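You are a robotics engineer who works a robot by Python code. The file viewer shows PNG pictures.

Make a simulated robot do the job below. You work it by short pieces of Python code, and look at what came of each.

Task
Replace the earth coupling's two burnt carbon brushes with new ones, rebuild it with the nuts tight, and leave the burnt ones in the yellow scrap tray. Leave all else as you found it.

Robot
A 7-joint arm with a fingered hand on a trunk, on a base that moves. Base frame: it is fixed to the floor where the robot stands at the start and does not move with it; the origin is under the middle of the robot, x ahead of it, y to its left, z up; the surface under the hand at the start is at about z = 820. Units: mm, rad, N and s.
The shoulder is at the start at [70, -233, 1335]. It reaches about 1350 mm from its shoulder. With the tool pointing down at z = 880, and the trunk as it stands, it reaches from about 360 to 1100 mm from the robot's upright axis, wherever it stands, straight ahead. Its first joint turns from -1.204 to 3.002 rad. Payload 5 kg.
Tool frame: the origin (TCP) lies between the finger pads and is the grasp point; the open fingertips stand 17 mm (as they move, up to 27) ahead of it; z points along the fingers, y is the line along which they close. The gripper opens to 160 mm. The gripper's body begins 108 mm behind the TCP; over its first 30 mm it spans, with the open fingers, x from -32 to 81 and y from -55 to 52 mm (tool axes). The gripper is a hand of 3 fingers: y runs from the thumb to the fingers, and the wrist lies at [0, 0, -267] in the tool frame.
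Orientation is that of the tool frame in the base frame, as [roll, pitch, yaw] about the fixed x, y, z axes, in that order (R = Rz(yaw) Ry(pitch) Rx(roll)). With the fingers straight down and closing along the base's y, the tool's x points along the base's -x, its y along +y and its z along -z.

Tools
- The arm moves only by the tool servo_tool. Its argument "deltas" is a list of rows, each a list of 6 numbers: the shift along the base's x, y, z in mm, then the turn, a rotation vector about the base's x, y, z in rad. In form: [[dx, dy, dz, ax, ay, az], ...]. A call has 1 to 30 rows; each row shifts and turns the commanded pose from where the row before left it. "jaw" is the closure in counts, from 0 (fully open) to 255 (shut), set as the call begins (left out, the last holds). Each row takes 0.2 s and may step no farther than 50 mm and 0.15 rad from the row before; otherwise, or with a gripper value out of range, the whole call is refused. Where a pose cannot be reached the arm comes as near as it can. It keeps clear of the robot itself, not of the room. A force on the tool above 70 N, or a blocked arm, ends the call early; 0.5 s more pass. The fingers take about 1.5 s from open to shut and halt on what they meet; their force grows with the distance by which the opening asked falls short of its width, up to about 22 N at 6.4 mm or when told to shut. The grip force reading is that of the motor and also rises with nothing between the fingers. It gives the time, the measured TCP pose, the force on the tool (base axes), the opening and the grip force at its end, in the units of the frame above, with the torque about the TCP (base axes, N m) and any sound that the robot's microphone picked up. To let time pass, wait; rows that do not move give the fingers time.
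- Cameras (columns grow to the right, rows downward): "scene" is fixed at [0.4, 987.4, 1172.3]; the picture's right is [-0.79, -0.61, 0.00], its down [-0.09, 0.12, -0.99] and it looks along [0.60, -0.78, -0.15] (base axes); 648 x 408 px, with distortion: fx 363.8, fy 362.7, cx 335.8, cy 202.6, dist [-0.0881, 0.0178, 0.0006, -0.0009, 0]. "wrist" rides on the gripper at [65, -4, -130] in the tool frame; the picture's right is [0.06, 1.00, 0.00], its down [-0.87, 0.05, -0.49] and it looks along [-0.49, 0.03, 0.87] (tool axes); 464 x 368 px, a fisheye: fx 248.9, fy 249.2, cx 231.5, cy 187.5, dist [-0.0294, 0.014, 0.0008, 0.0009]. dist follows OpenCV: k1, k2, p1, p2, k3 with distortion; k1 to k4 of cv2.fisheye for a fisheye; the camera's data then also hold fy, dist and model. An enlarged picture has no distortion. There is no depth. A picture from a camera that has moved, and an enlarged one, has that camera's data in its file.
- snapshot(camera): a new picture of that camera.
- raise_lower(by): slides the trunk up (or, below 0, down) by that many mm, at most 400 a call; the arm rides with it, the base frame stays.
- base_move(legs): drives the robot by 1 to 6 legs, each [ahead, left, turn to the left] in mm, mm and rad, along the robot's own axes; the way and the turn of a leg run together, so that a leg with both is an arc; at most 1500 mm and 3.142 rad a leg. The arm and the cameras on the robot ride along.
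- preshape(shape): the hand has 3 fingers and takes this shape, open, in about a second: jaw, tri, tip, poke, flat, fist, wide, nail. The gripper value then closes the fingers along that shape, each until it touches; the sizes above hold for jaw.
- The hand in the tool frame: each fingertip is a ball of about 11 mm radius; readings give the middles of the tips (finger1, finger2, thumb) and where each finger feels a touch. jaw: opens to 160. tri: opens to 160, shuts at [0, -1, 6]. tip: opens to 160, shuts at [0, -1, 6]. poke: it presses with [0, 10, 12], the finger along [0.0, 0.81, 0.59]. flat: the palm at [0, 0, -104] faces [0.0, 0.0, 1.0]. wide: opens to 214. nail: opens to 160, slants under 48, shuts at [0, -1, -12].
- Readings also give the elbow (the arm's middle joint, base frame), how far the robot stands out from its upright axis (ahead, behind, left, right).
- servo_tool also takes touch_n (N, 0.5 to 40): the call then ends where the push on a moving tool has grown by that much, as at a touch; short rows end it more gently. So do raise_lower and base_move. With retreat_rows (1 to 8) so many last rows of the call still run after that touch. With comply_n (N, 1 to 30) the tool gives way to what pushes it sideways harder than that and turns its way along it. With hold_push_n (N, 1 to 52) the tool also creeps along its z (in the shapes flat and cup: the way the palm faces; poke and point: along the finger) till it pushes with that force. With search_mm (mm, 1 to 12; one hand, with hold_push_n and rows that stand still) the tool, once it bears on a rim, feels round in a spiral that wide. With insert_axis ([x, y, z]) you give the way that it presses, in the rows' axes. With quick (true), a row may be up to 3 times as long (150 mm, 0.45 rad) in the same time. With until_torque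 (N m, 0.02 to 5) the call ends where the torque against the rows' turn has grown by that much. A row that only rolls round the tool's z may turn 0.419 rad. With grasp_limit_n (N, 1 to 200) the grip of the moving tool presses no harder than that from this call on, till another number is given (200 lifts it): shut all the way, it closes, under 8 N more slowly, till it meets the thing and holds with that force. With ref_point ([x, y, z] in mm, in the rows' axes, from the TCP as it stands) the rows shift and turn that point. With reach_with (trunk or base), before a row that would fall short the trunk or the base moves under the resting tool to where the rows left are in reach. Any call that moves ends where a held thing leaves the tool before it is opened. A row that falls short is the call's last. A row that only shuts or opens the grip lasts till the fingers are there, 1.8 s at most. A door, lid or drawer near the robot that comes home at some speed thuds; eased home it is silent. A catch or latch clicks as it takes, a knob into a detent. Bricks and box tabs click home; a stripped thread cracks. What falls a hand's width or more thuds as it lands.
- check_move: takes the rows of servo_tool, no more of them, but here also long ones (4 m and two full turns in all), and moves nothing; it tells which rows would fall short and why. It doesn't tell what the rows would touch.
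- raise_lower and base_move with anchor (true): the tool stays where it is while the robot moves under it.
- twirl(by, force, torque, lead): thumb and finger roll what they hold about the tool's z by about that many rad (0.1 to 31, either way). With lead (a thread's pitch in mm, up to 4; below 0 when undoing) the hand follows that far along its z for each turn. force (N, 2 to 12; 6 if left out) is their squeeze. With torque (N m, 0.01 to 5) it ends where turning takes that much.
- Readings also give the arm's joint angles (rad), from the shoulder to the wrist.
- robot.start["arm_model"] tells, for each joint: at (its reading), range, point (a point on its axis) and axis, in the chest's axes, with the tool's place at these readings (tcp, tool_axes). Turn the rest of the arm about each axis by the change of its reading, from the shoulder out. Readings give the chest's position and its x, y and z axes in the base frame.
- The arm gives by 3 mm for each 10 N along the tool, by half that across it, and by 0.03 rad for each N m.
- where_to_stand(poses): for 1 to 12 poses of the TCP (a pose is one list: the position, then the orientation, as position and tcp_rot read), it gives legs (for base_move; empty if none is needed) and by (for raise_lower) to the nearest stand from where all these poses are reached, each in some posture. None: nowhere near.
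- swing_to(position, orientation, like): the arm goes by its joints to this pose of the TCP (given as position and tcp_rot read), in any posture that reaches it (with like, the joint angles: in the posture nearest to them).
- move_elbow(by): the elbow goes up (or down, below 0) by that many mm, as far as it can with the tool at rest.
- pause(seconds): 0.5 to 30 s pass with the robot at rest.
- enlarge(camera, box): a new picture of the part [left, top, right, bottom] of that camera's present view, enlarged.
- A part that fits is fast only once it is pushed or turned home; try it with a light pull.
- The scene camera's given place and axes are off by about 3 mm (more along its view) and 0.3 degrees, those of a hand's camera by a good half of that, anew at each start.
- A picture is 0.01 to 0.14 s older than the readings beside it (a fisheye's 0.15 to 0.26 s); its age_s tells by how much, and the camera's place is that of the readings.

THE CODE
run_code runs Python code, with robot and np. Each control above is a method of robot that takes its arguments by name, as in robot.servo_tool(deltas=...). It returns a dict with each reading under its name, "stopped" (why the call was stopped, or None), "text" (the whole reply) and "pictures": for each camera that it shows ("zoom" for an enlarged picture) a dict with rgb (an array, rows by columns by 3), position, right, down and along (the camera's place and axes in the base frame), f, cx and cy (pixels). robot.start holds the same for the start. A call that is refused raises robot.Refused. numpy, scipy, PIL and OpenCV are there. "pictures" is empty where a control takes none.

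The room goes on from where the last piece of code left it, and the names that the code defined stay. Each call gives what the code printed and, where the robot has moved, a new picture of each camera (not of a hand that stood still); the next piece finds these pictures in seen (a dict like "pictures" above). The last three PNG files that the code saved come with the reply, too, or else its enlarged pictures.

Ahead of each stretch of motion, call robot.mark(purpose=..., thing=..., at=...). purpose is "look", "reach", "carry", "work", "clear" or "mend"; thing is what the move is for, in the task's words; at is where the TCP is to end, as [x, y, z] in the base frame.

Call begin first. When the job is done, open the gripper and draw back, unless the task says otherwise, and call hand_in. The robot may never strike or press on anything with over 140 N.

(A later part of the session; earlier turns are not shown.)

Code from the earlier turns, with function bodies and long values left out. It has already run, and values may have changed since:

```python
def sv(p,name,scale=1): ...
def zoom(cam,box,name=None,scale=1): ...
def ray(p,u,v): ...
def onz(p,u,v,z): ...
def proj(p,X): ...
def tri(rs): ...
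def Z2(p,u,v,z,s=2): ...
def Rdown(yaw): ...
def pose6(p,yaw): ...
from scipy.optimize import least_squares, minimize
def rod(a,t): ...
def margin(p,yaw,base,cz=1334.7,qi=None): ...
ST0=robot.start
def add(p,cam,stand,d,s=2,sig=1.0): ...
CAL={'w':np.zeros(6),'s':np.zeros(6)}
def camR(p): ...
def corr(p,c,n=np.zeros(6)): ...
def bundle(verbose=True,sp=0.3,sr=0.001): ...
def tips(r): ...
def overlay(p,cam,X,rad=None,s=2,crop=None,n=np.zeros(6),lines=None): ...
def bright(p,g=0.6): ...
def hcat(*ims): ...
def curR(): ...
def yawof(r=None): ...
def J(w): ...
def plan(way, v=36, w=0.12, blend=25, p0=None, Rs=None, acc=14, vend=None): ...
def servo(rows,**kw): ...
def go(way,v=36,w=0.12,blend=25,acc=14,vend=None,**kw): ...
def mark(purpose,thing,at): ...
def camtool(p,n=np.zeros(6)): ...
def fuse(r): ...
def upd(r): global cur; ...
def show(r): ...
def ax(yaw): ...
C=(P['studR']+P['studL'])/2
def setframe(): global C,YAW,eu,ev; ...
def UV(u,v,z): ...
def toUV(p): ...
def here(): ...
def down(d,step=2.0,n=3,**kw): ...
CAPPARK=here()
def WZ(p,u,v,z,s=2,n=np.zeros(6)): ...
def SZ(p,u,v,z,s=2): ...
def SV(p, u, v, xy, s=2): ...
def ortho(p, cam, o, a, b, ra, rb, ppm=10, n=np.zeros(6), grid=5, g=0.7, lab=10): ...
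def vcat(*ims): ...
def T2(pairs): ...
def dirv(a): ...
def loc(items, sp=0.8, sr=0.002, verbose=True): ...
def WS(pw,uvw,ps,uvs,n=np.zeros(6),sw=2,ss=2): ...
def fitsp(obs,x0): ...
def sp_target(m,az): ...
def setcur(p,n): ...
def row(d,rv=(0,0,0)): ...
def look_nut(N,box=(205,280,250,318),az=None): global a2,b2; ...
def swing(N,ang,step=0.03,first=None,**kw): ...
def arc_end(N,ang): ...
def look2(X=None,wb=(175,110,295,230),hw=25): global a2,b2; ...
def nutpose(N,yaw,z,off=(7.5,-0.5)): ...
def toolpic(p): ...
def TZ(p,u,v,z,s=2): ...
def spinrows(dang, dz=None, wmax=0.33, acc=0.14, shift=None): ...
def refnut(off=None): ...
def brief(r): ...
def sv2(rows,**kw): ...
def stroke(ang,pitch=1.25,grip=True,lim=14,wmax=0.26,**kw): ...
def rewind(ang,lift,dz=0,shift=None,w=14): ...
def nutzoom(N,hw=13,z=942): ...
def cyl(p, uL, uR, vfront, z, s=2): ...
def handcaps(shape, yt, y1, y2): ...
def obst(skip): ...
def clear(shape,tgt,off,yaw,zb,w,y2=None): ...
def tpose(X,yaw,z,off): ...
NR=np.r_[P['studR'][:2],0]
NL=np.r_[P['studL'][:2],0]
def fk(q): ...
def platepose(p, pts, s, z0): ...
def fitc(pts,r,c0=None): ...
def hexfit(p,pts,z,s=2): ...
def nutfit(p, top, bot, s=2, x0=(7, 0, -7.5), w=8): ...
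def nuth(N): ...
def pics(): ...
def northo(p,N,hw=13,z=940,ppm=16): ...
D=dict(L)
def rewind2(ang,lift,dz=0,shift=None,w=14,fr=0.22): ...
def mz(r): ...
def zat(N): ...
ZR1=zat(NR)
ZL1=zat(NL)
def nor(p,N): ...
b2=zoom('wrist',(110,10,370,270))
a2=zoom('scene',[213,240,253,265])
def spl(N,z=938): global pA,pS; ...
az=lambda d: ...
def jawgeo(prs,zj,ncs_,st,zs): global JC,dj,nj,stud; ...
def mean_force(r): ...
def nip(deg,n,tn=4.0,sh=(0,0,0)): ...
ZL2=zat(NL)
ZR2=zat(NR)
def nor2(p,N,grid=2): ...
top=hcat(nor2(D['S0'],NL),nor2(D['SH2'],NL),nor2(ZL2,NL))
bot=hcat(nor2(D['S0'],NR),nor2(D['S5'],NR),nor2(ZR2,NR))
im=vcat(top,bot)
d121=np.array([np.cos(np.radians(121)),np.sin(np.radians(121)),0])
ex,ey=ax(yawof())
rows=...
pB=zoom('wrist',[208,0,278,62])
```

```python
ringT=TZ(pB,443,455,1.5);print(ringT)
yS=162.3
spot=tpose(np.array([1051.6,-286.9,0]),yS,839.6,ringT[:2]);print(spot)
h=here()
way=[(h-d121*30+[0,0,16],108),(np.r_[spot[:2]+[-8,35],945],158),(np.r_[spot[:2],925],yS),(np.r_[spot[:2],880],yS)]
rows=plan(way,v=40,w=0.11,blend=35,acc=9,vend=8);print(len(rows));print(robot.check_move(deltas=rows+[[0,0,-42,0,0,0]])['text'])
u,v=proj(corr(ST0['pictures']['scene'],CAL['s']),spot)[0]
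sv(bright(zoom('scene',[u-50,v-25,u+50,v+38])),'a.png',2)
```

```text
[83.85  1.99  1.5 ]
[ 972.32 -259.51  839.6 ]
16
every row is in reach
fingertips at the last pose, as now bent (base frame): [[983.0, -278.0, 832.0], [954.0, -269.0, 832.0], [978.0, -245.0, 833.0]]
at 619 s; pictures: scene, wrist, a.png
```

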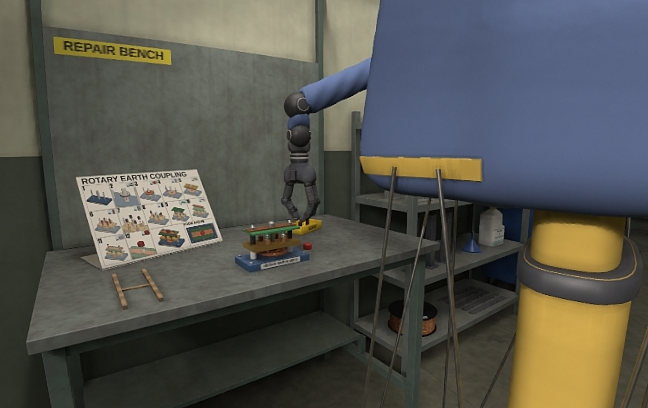

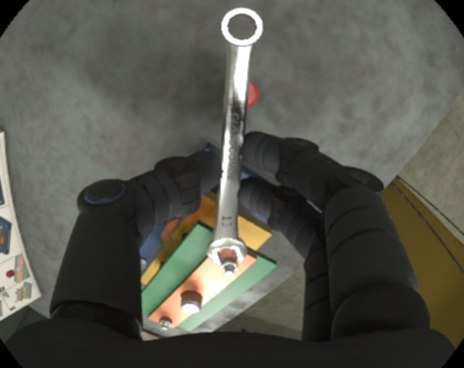

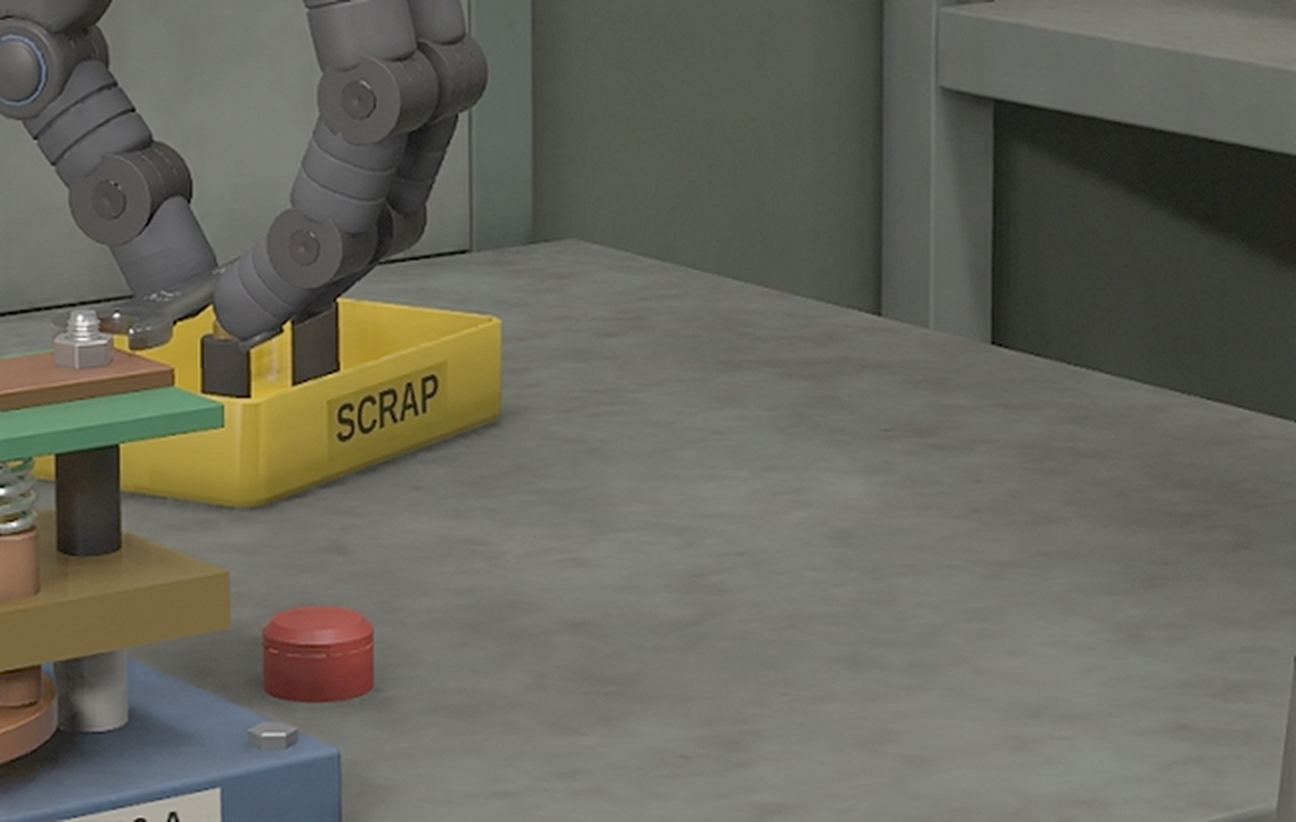

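```python
mark('carry','spanner',spot)
way[-1]=(np.r_[spot[:2],846],yS)
r=go(way,v=40,w=0.11,blend=35,acc=9,vend=7)
r=down(9,step=1.8,n=3)
look2(wb=(100,0,380,300),hw=28)
```

```text
t 623.0 pos [972.94, -257.69, 846.07] (read [972.6, -258.0, 845.7] cam [ 973.1 -257.6  846.2] ) yaw 162.2 rot [-3.1399, 0.0024] F [-0.5, 0.6, -0.4] M [0.02, -0.01, -0.02] w 9.5 g 21.7 stop None
   fingertips: [[14.9, 15.9, 6.4], [-15.2, 15.5, 6.0], [-0.7, -14.9, 4.6]] | touch: [[14.0, 8.5, 4.6], [-15.1, 6.6, 5.1], [-0.4, -6.3, 5.6]] | joint angles: [1.588, 0.899, -2.159, 1.222, -1.026, 0.194, -2.457] | joints allow a turn about the tool's z of: [5.76, -0.698]
t 624.9 pos [972.69, -258.58, 838.21] (read [972.9, -258.5, 838.8] cam [ 972.6 -258.6  838. ] ) yaw 162.3 rot [-3.14, 0.0016] F [1.1, -0.1, -0.2] M [0.0, 0.0, 0.0] w 9.6 g 22.2 stop stopped in row 5: the force on the tool changed by as much as was asked; the commanded pose now lies on the row's line, as far along as the tool got
   fingertips: [[15.4, 16.3, 5.6], [-15.2, 15.5, 6.0], [0.1, -15.0, 4.2]] | touch: [[14.7, 7.7, 4.8], [-14.8, 7.4, 4.5], [0.7, -6.2, 5.5]] | joint angles: [1.576, 0.894, -2.157, 1.21, -1.018, 0.195, -2.461] | joints allow a turn about the tool's z of: [5.76, -0.698] | stopped in row 5: the force on the tool changed by as much as was asked; the commanded pose now lies on the row's line, as far along as the tool got
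at 625 s; pictures: scene, wrist, b.png, a.png
```

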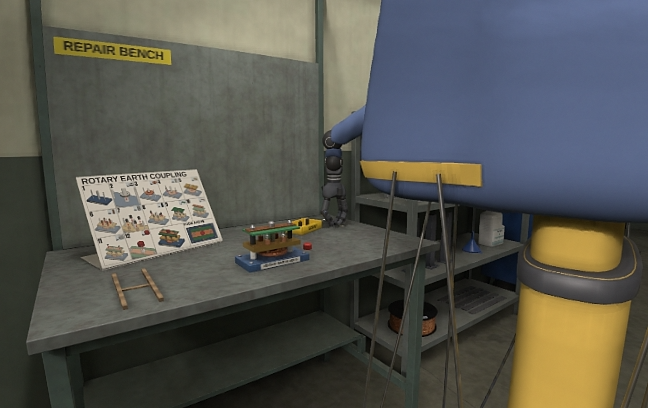

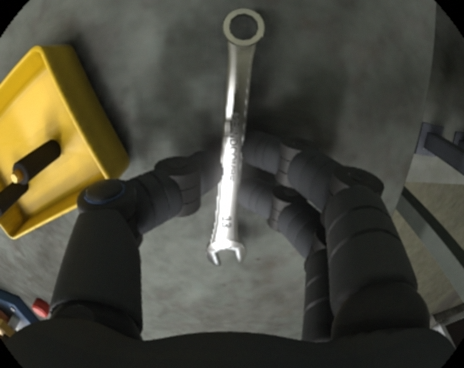

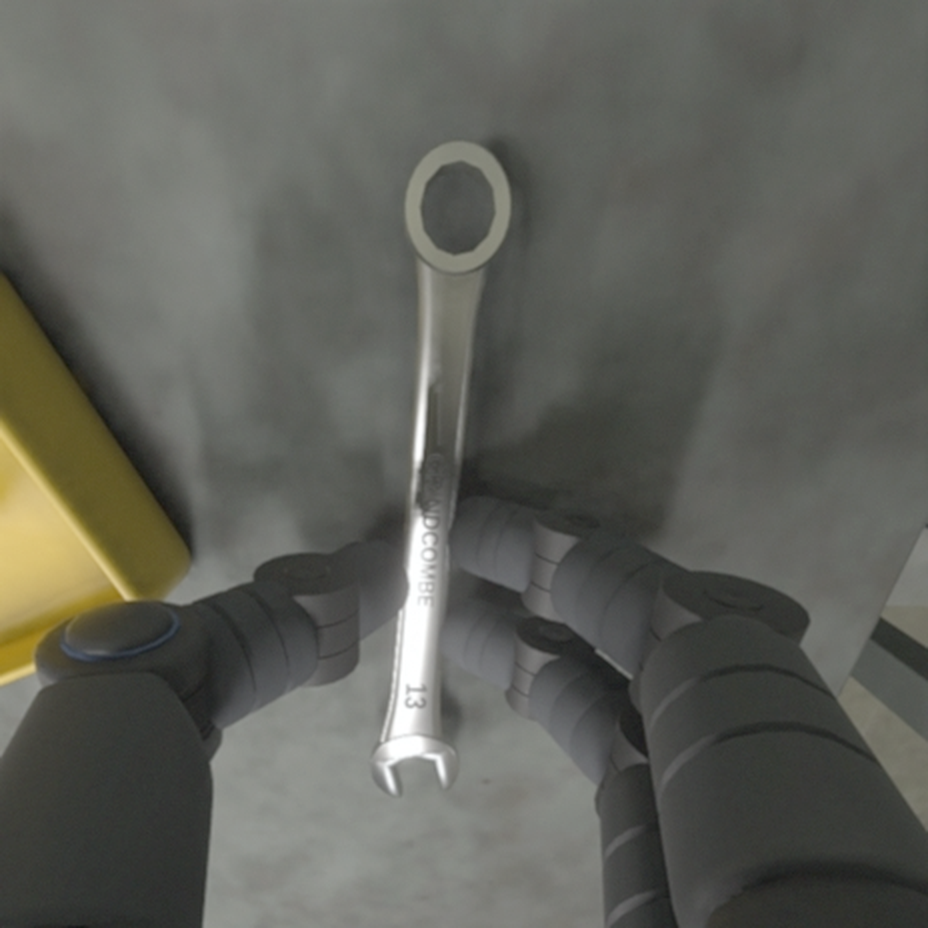

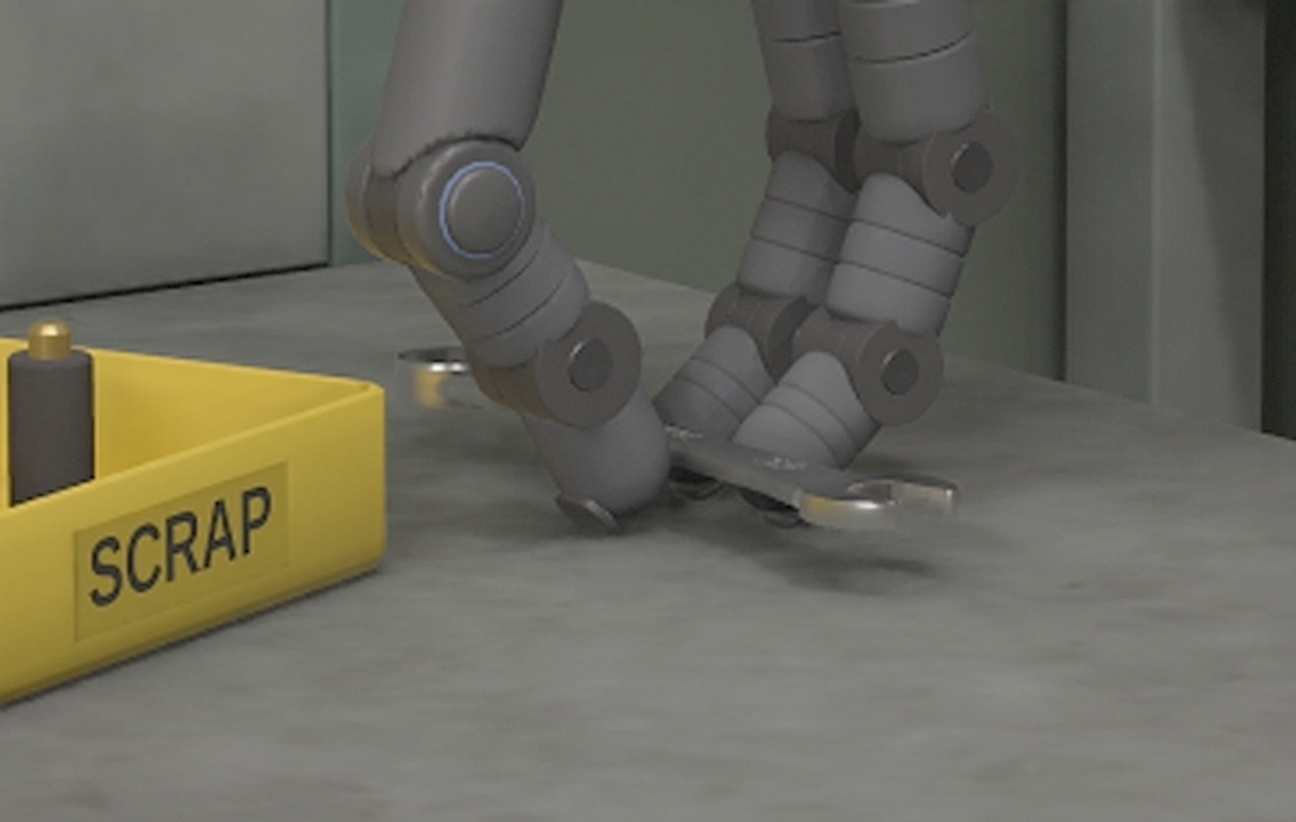

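```python
mark('clear','spanner',here()+[0,0,60])
r=sv2([[0,0,0.6,0,0,0],[0]*6,[0]*6],jaw=J(44))
print([l for l in r['text'].split('\n') if 'sound' in l or 'heard' in l])
wS=r['pictures']['wrist']
h=here()
capT=tpose(CAPPARK*[1,1,0],74.4,839.6,(0,2.4))
mark('reach','red cap',capT)
way=[(h+[0,0,70],yS),(np.r_[capT[:2]+[12,-30],905],80),(np.r_[capT[:2],868],74.4)]
r=go(way,v=45,w=0.14,blend=35,acc=14,vend=10)
look2(CAPPARK+[0,0,20],wb=(172,100,292,220),hw=28)
sv(wS,'c.png',2)
```

```text
t 626.8 [ 972.5 -258.7  838.4] yaw 162.3 F [-1.4, -0.2, 1.9] M [-0.03, 0.01, 0.02] g 9.0 stop None | fingertips: [[15.1, 35.6, 5.6], [-15.1, 34.6, 6.1], [0.0, -34.6, 4.9]] | touch: [[19.3, 34.3, 18.9], [-9.6, 33.1, 19.0], -]
[]
Traceback (most recent call last):
  File "code202", line 4, in <module>
    wS=r['pictures']['wrist']
       ~~~~~~~~~~~~~^^^^^^^^^
KeyError: 'wrist'
at 627 s; pictures: scene, wrist
```

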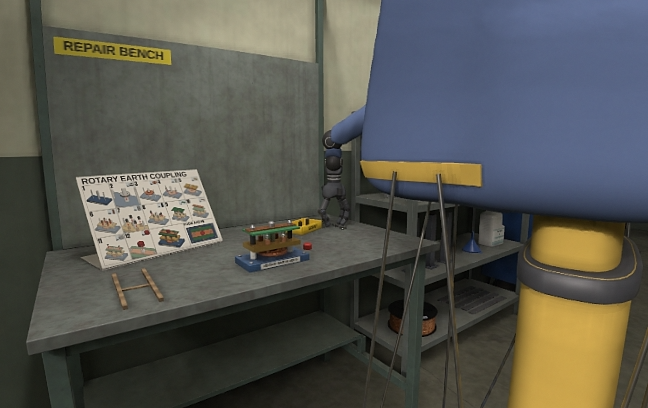

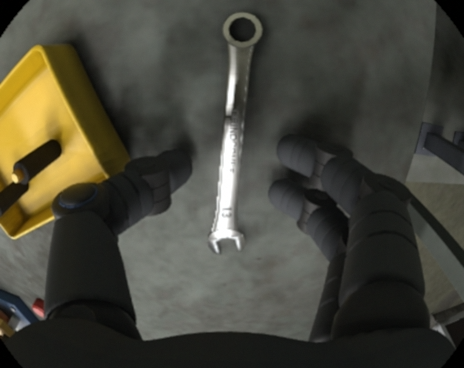

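```python
wS=seen['wrist']
a_=WZ(wS,242,29,827.5,s=1);b_=WZ(wS,226,240,825.5,s=1);print(a_,b_,az(b_-a_))
h=here()
capT=tpose(CAPPARK*[1,1,0],74.4,839.6,(0,2.4))
mark('reach','red cap',capT)
way=[(h+[0,0,70],yS),(np.r_[capT[:2]+[12,-30],905],80),(np.r_[capT[:2],868],74.4)]
r=go(way,v=45,w=0.14,blend=35,acc=14,vend=10)
look2(CAPPARK+[0,0,20],wb=(172,90,292,210),hw=28)
```

```text
[1051.23 -286.25  827.5 ] [ 911.51 -240.46  825.5 ] 161.85274122993798
t 630.4 pos [823.7, 82.02, 868.27] (read [824.8, 80.6, 868.0] cam [823.2  82.6 868.4] ) yaw 74.3 rot [-3.1403, -0.0048] F [-0.1, -0.1, 0.5] M [-0.02, -0.01, 0.01] w 42.9 g 0.1 stop None
   fingertips: [[13.9, 32.1, 5.4], [-14.7, 32.6, 7.1], [0.0, -34.6, 4.9]] | joint angles: [1.485, 0.817, -1.899, 1.892, -1.222, -0.183, -0.246] | joints allow a turn about the tool's z of: [3.316, -2.793]
at 630 s; pictures: scene, wrist, b.png, a.png
```

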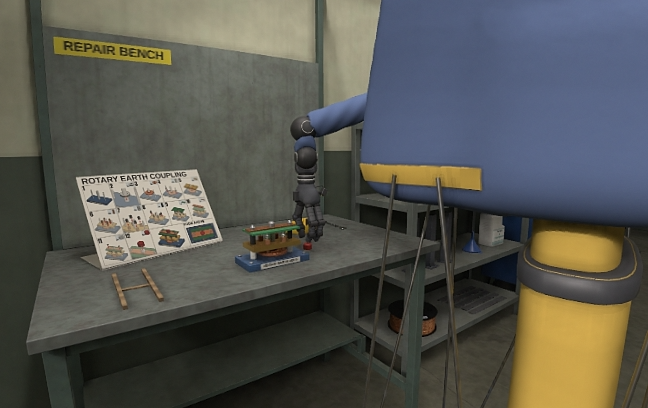

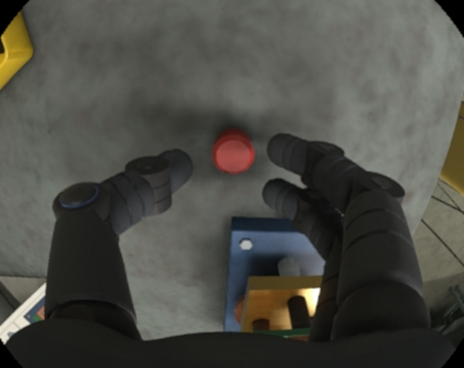

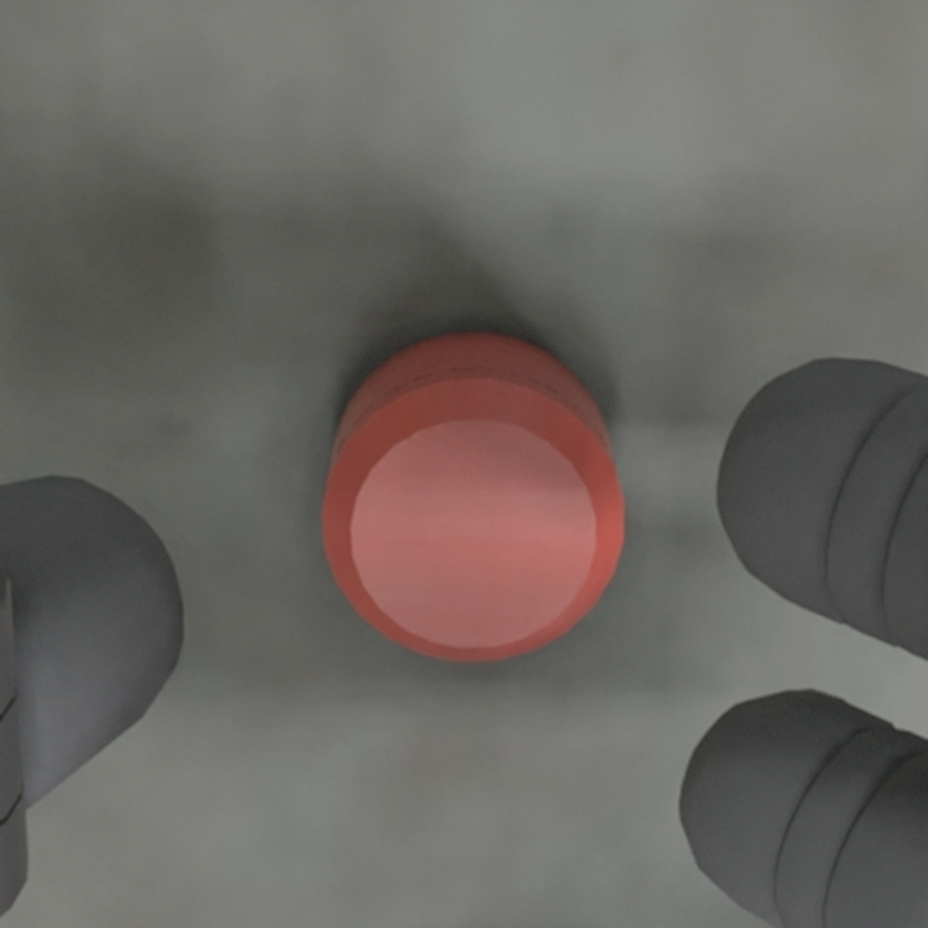

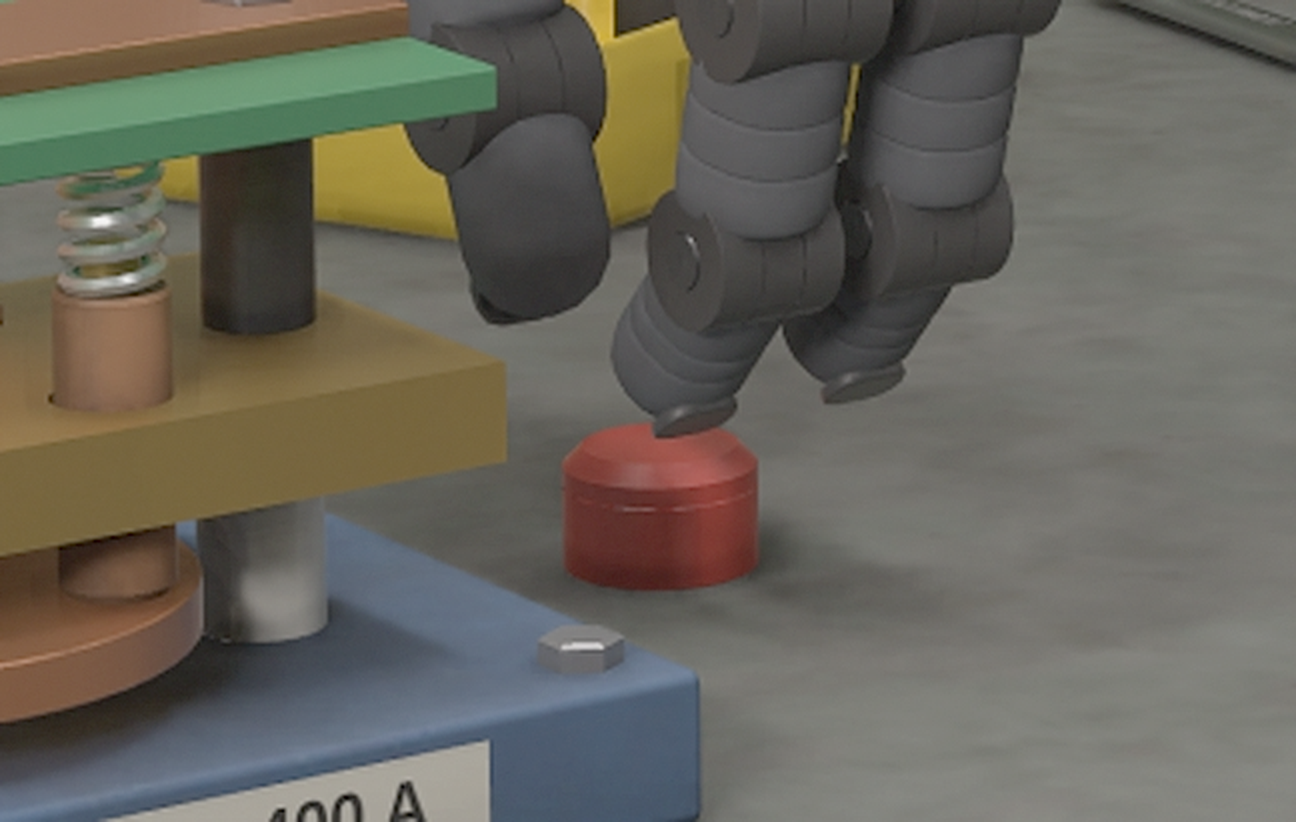

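```python
ct=TZ(b2,473.5,534,here()[2]-839.8);print(ct, TZ(b2,351,527,here()[2]-839.8),TZ(b2,597,533,here()[2]-839.8))
d=curR().apply([ct[0]-0.0,ct[1]-2.0,0]);d[2]=840.3-here()[2];print(d)
fr=[0.25,0.35,0.25,0.1,0.05];fx=[0.5,0.4,0.1,0,0]
r=sv2([row([d[0]*b,d[1]*b,d[2]*a]) for a,b in zip(fr,fx)],touch_n=6)
r=sv2([[0]*6]*3,jaw=255,grasp_limit_n=200)
look2(CAPPARK+[0,0,10],wb=(172,110,292,230),hw=28)
```

```text
[-0.76  2.93 28.47] [-0.75 -8.94 28.47] [ 0.06 14.87 28.47]
[ -0.69   0.99 -27.97]
t 632.1 [821.9  82.2 840.6] yaw 74.5 F [-0.6, 0.7, -1.1] M [0.02, 0.02, -0.01] g 0.1 stop None | fingertips: [[13.9, 32.1, 5.4], [-14.7, 32.6, 7.1], [0.0, -34.6, 4.9]]
t 634.2 [821.9  82.3 840.6] yaw 74.5 F [0.1, 0.6, 0.0] M [-0.04, 0.03, 0.04] g 15.7 stop None | fingertips: [[14.3, 20.8, 5.4], [-15.1, 20.2, 5.9], [-0.1, -20.0, 4.0]] | touch: [[10.1, 15.4, 5.4], [-9.3, 14.3, 5.8], [1.0, -10.3, 5.0]]
at 634 s; pictures: scene, wrist, b.png, a.png
```

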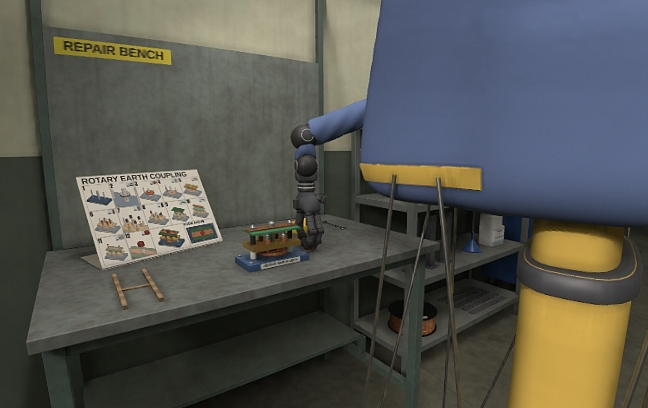

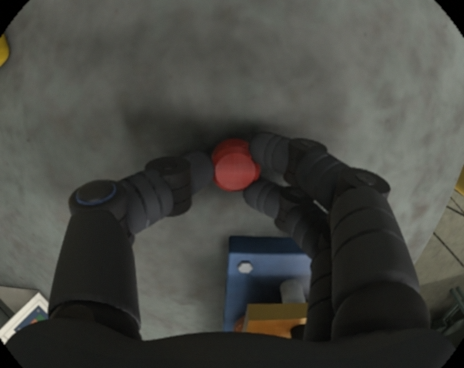

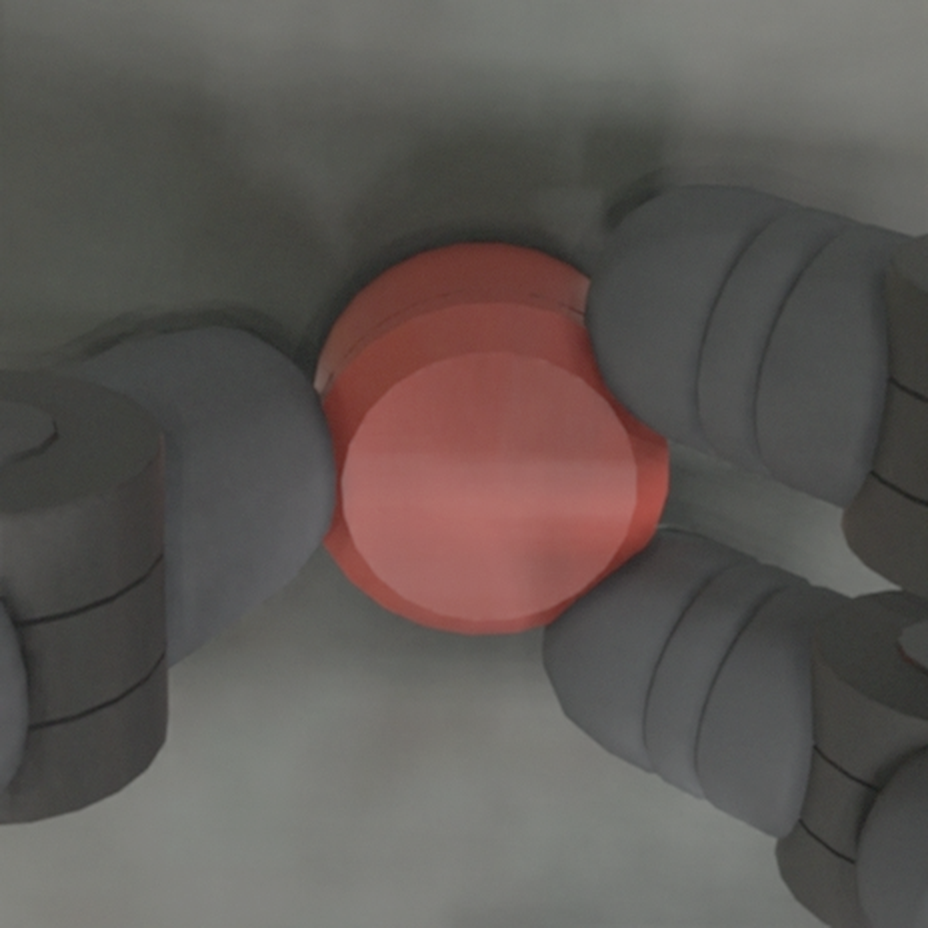

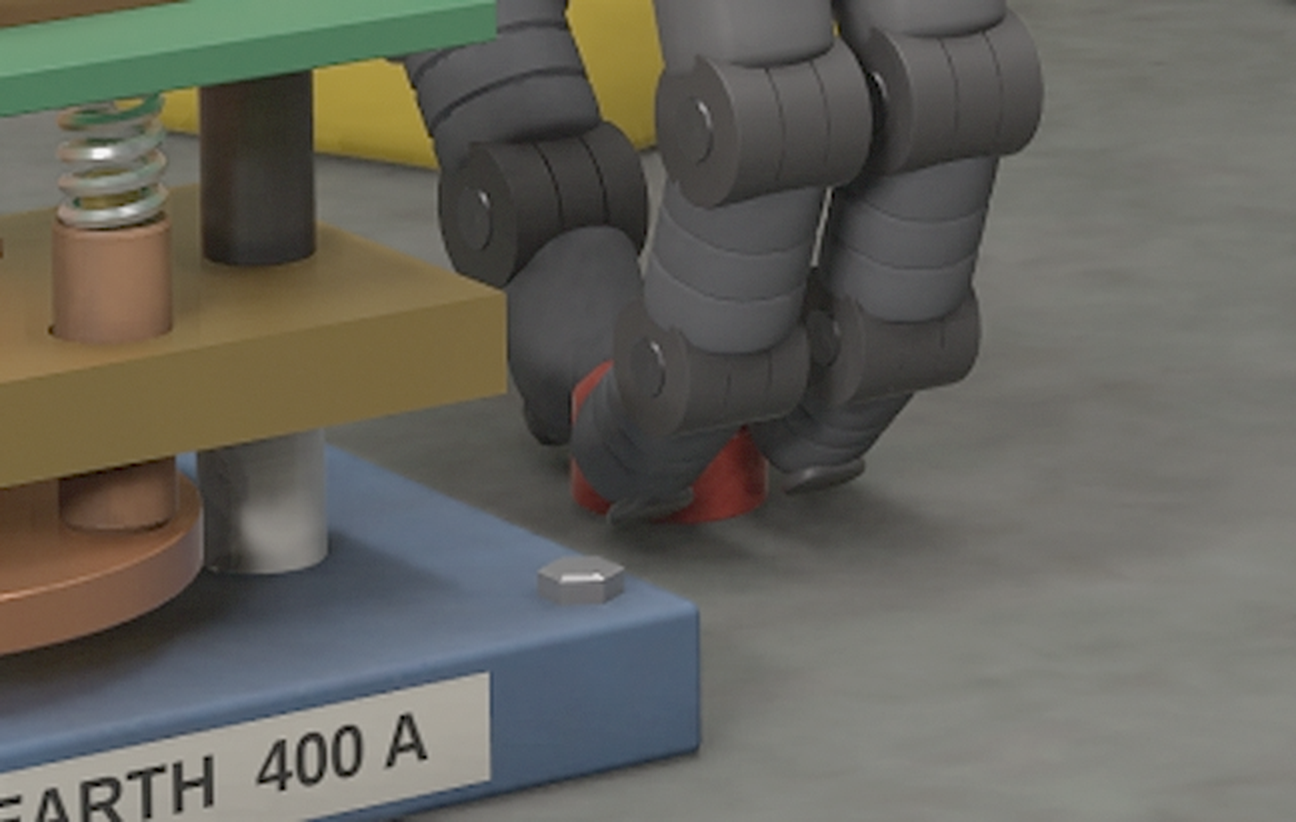

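```python
ct=TZ(b2,489.5,486,0.8);print(ct,TZ(b2,342,482,0.8),TZ(b2,636,488,0.8))
CO=ct[:2].copy()
home=tpose(C*[1,1,0],74.4,953.8,CO)
mark('carry','red cap',home)
h=here()
way=[(h+[0,0,60],74.4),(np.r_[h[:2]+eu[:2]*25,990],74.4),(np.r_[home[:2]-eu[:2]*12,990],74.4),(np.r_[home[:2],972],74.4)]
r=go(way,v=36,w=0.12,blend=30,acc=10,vend=6)
def capl():
    global b2,a2
    b2=zoom('wrist',(172,110,292,230));sv(bright(b2),'b.png',2)
    u,v=proj(corr(ST0['pictures']['scene'],CAL['s']),C+[0,0,6])[0]
    a2=zoom('scene',[u-19,v-12,u+19,v+12]);sv(bright(a2),'a.png',2)
capl()
```

```text
[0.9  3.92 0.8 ] [ 0.54 -8.03  0.8 ] [ 1.43 15.8   0.8 ]
t 638.0 pos [814.93, 256.71, 970.05] (read [816.5, 256.6, 970.1] cam [814.3 256.8 970. ] ) yaw 74.2 rot [3.1394, 0.0042] F [0.5, 1.0, 0.3] M [0.02, 0.01, 0.0] w 19.1 g 15.2 stop None
   fingertips: [[15.0, 19.9, 6.1], [-15.1, 20.2, 5.9], [0.6, -20.3, 5.5]] | touch: [[10.6, 15.2, 5.9], [-8.7, 14.5, 6.1], [1.3, -12.3, 4.9]] | joint angles: [1.714, 0.534, -1.97, 1.986, -1.22, -0.021, 0.129] | joints allow a turn about the tool's z of: [2.793, -3.142]
at 638 s; pictures: scene, wrist, b.png, a.png
```

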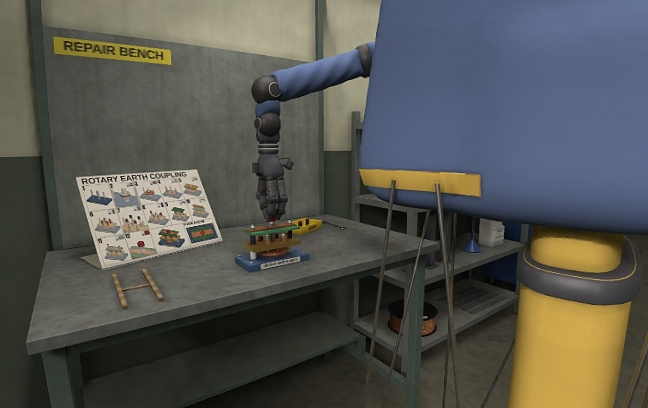

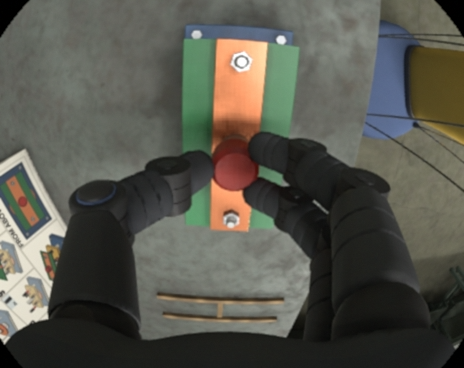

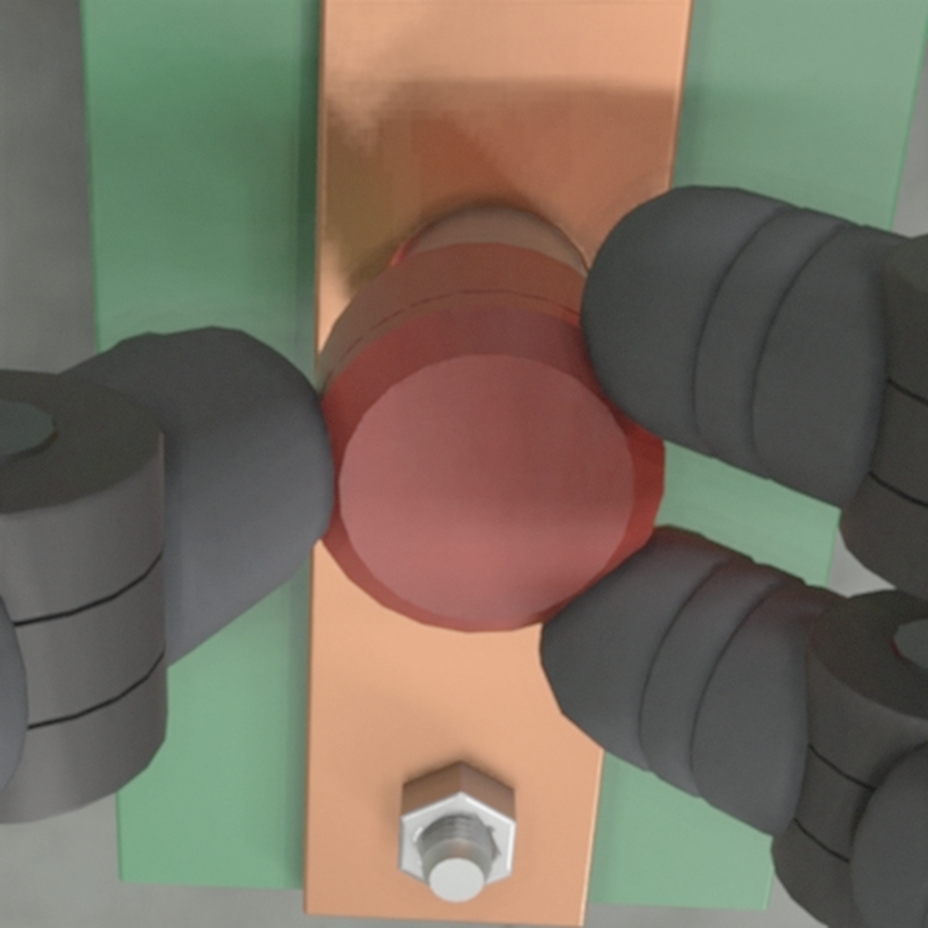

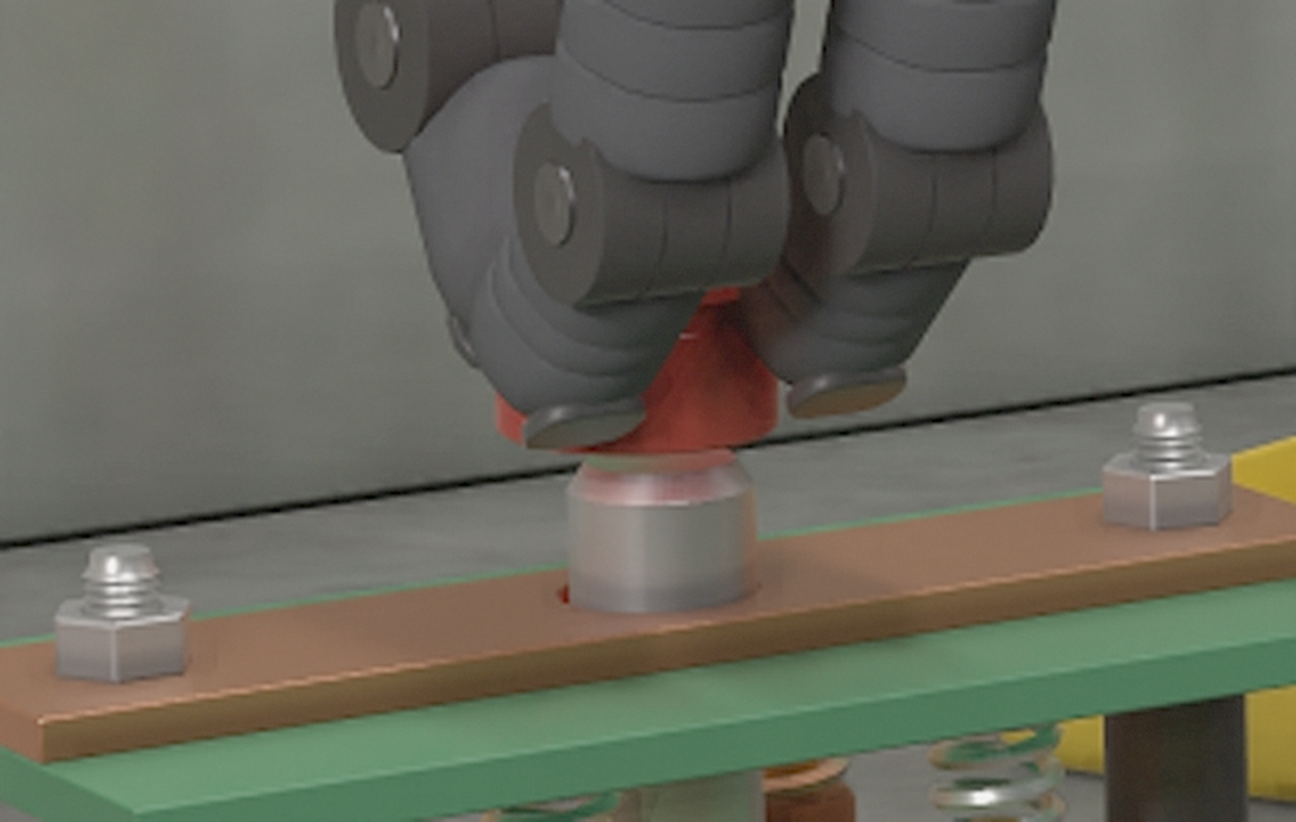

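```python
pR=zoom('wrist',(211,32,271,92));sv(bright(pR),'c.png',2)
zt=here()[2]
arc=np.array([TZ(b2,*q,zt-932.0)[:2] for q in [(410,246),(440,217),(490,205),(540,219),(583,264)]])
o=least_squares(lambda c:np.linalg.norm(arc-c,axis=1)-10,[0,3]);print('shaft',o.x,np.round(o.fun,2))
print('studL',TZ(b2,456,879,zt-944.1))
print('cap top',TZ(b2,486.5,486,0.8))
arc2=np.array([TZ(b2,*q,20.3)[:2] for q in [(322,363),(360,293),(420,252),(480,242),(540,253),(580,277)]])
o2=least_squares(lambda c:np.linalg.norm(arc2-c,axis=1)-15,[0,3]);print('cap bottom',o2.x,np.round(o2.fun,2))
print(SV(a2,638,430,C),SV(a2,662.5,595,C),SV(a2,638,452,C))
```

```text
shaft [2.64 4.38] [-0.17  0.13  0.07 -0.09 -0.03]
studL [-59.01   4.7   25.95]
cap top [0.88 3.68 0.8 ]
cap bottom [-0.25  3.5 ] [-0.21 -0.03  0.2   0.11  0.   -0.27]
[ -2.38 949.32] [ -0.25 931.1 ] [ -2.44 946.91]
at 638 s; pictures: c.png
```

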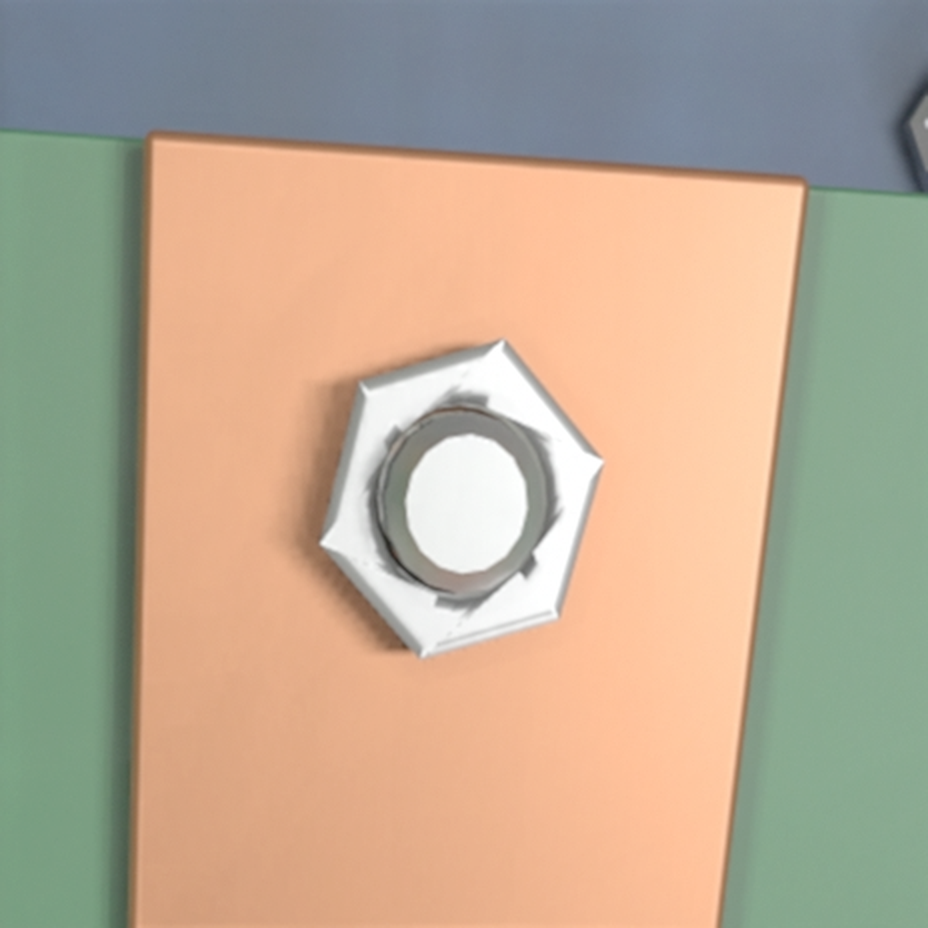

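```python
mark('work','red cap',here()+[-1.4,-1.9,-16.3])
rows=[row([-0.9,-1.25,-1.0]),row([-0.45,-0.65,-1.5])]+[row([0,0,-2.0])]*7
r=sv2(rows,touch_n=7);print([l for l in r['text'].split('\n') if 'sound' in l or 'heard' in l])
capl()
```

```text
t 640.3 [815.  254.7 955. ] yaw 74.2 F [-1.5, 0.9, -0.1] M [0.02, 0.03, 0.02] g 15.3 stop None | fingertips: [[15.0, 19.9, 6.1], [-15.1, 20.2, 5.9], [0.6, -20.3, 5.5]] | touch: [[10.0, 15.7, 5.9], [-9.9, 13.9, 5.9], [0.7, -11.1, 5.0]]
[]
at 640 s; pictures: scene, wrist, b.png, a.png
```

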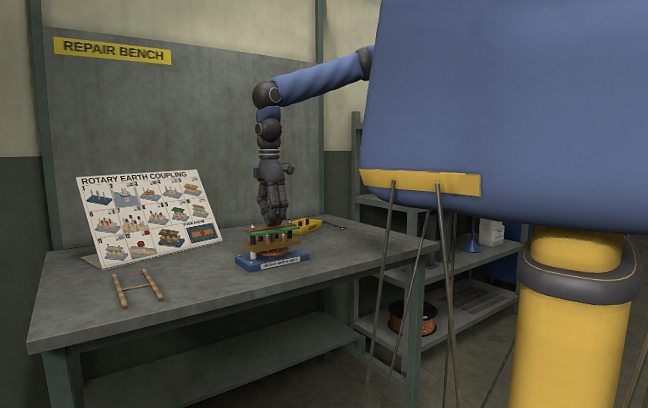

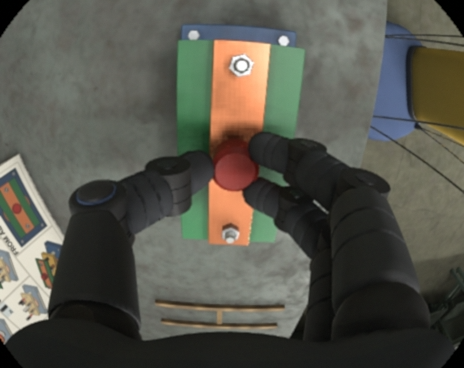

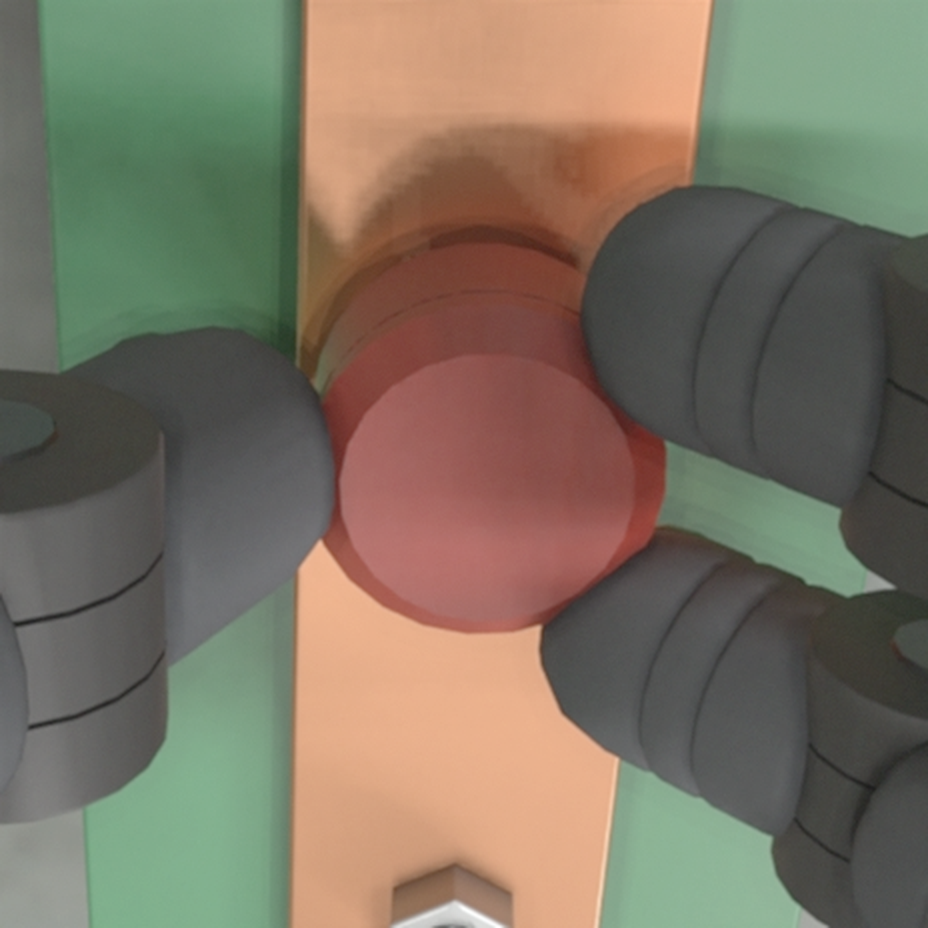

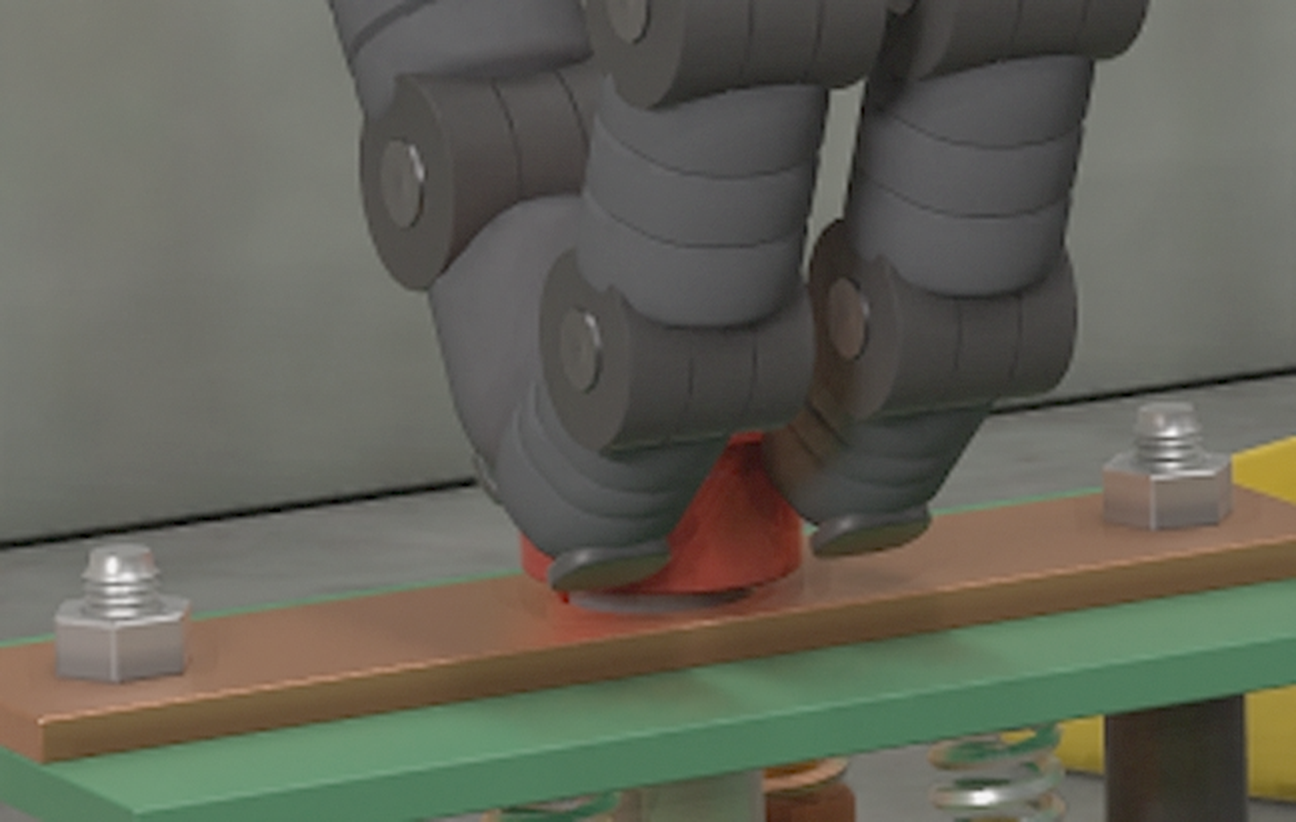

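```python
r=sv2([row([0,0,-0.9])]*6,touch_n=12);print(r['text'])
capl()
```

```text
t 641.8 [813.6 254.2 952. ] yaw 74.2 F [1.1, 0.6, 8.8] M [0.02, 0.04, 0.04] g 22.2 stop None | fingertips: [[14.6, 19.6, 4.9], [-15.2, 20.0, 4.5], [0.3, -19.3, 4.3]] | touch: [[9.9, 13.6, 5.1], [-7.9, 14.2, 5.6], [1.5, -11.7, 5.2]]
time_s: 641.8
position: [814.9, 254.9, 952.6]
tcp_rot: [3.141, 0.006, -1.848]
contact_force: [1.1, 0.6, 8.8]
moment: [0.02, 0.04, 0.04]
width: 20.0
grip_force: 22.2
shape: jaw
fingertips: [[14.6, 19.6, 4.9], [-15.2, 20.0, 4.5], [0.3, -19.3, 4.3]]
touch: [[9.9, 13.6, 5.1], [-7.9, 14.2, 5.6], [1.5, -11.7, 5.2]]
joint angles: [1.688, 0.534, -1.979, 1.976, -1.208, -0.045, 0.115]
elbow: [717.8, -132.4, 1470.8]
joints allow a turn about the tool's z of: [2.967, -3.142]
trunk travel left (down, up): [-813.0, 127.0]
robot x, y, heading: [150.9, 361.3, -0.005]
stands out: [740.0, 280.0, 280.0, 585.0]
chest position: [156.7, 355.6, 1423.7]
chest axes: [[1.0, -0.0027, -0.0041], [0.0027, 1.0, 0.0032], [0.0041, -0.0032, 1.0]]
at 642 s; pictures: scene, wrist, b.png, a.png
```

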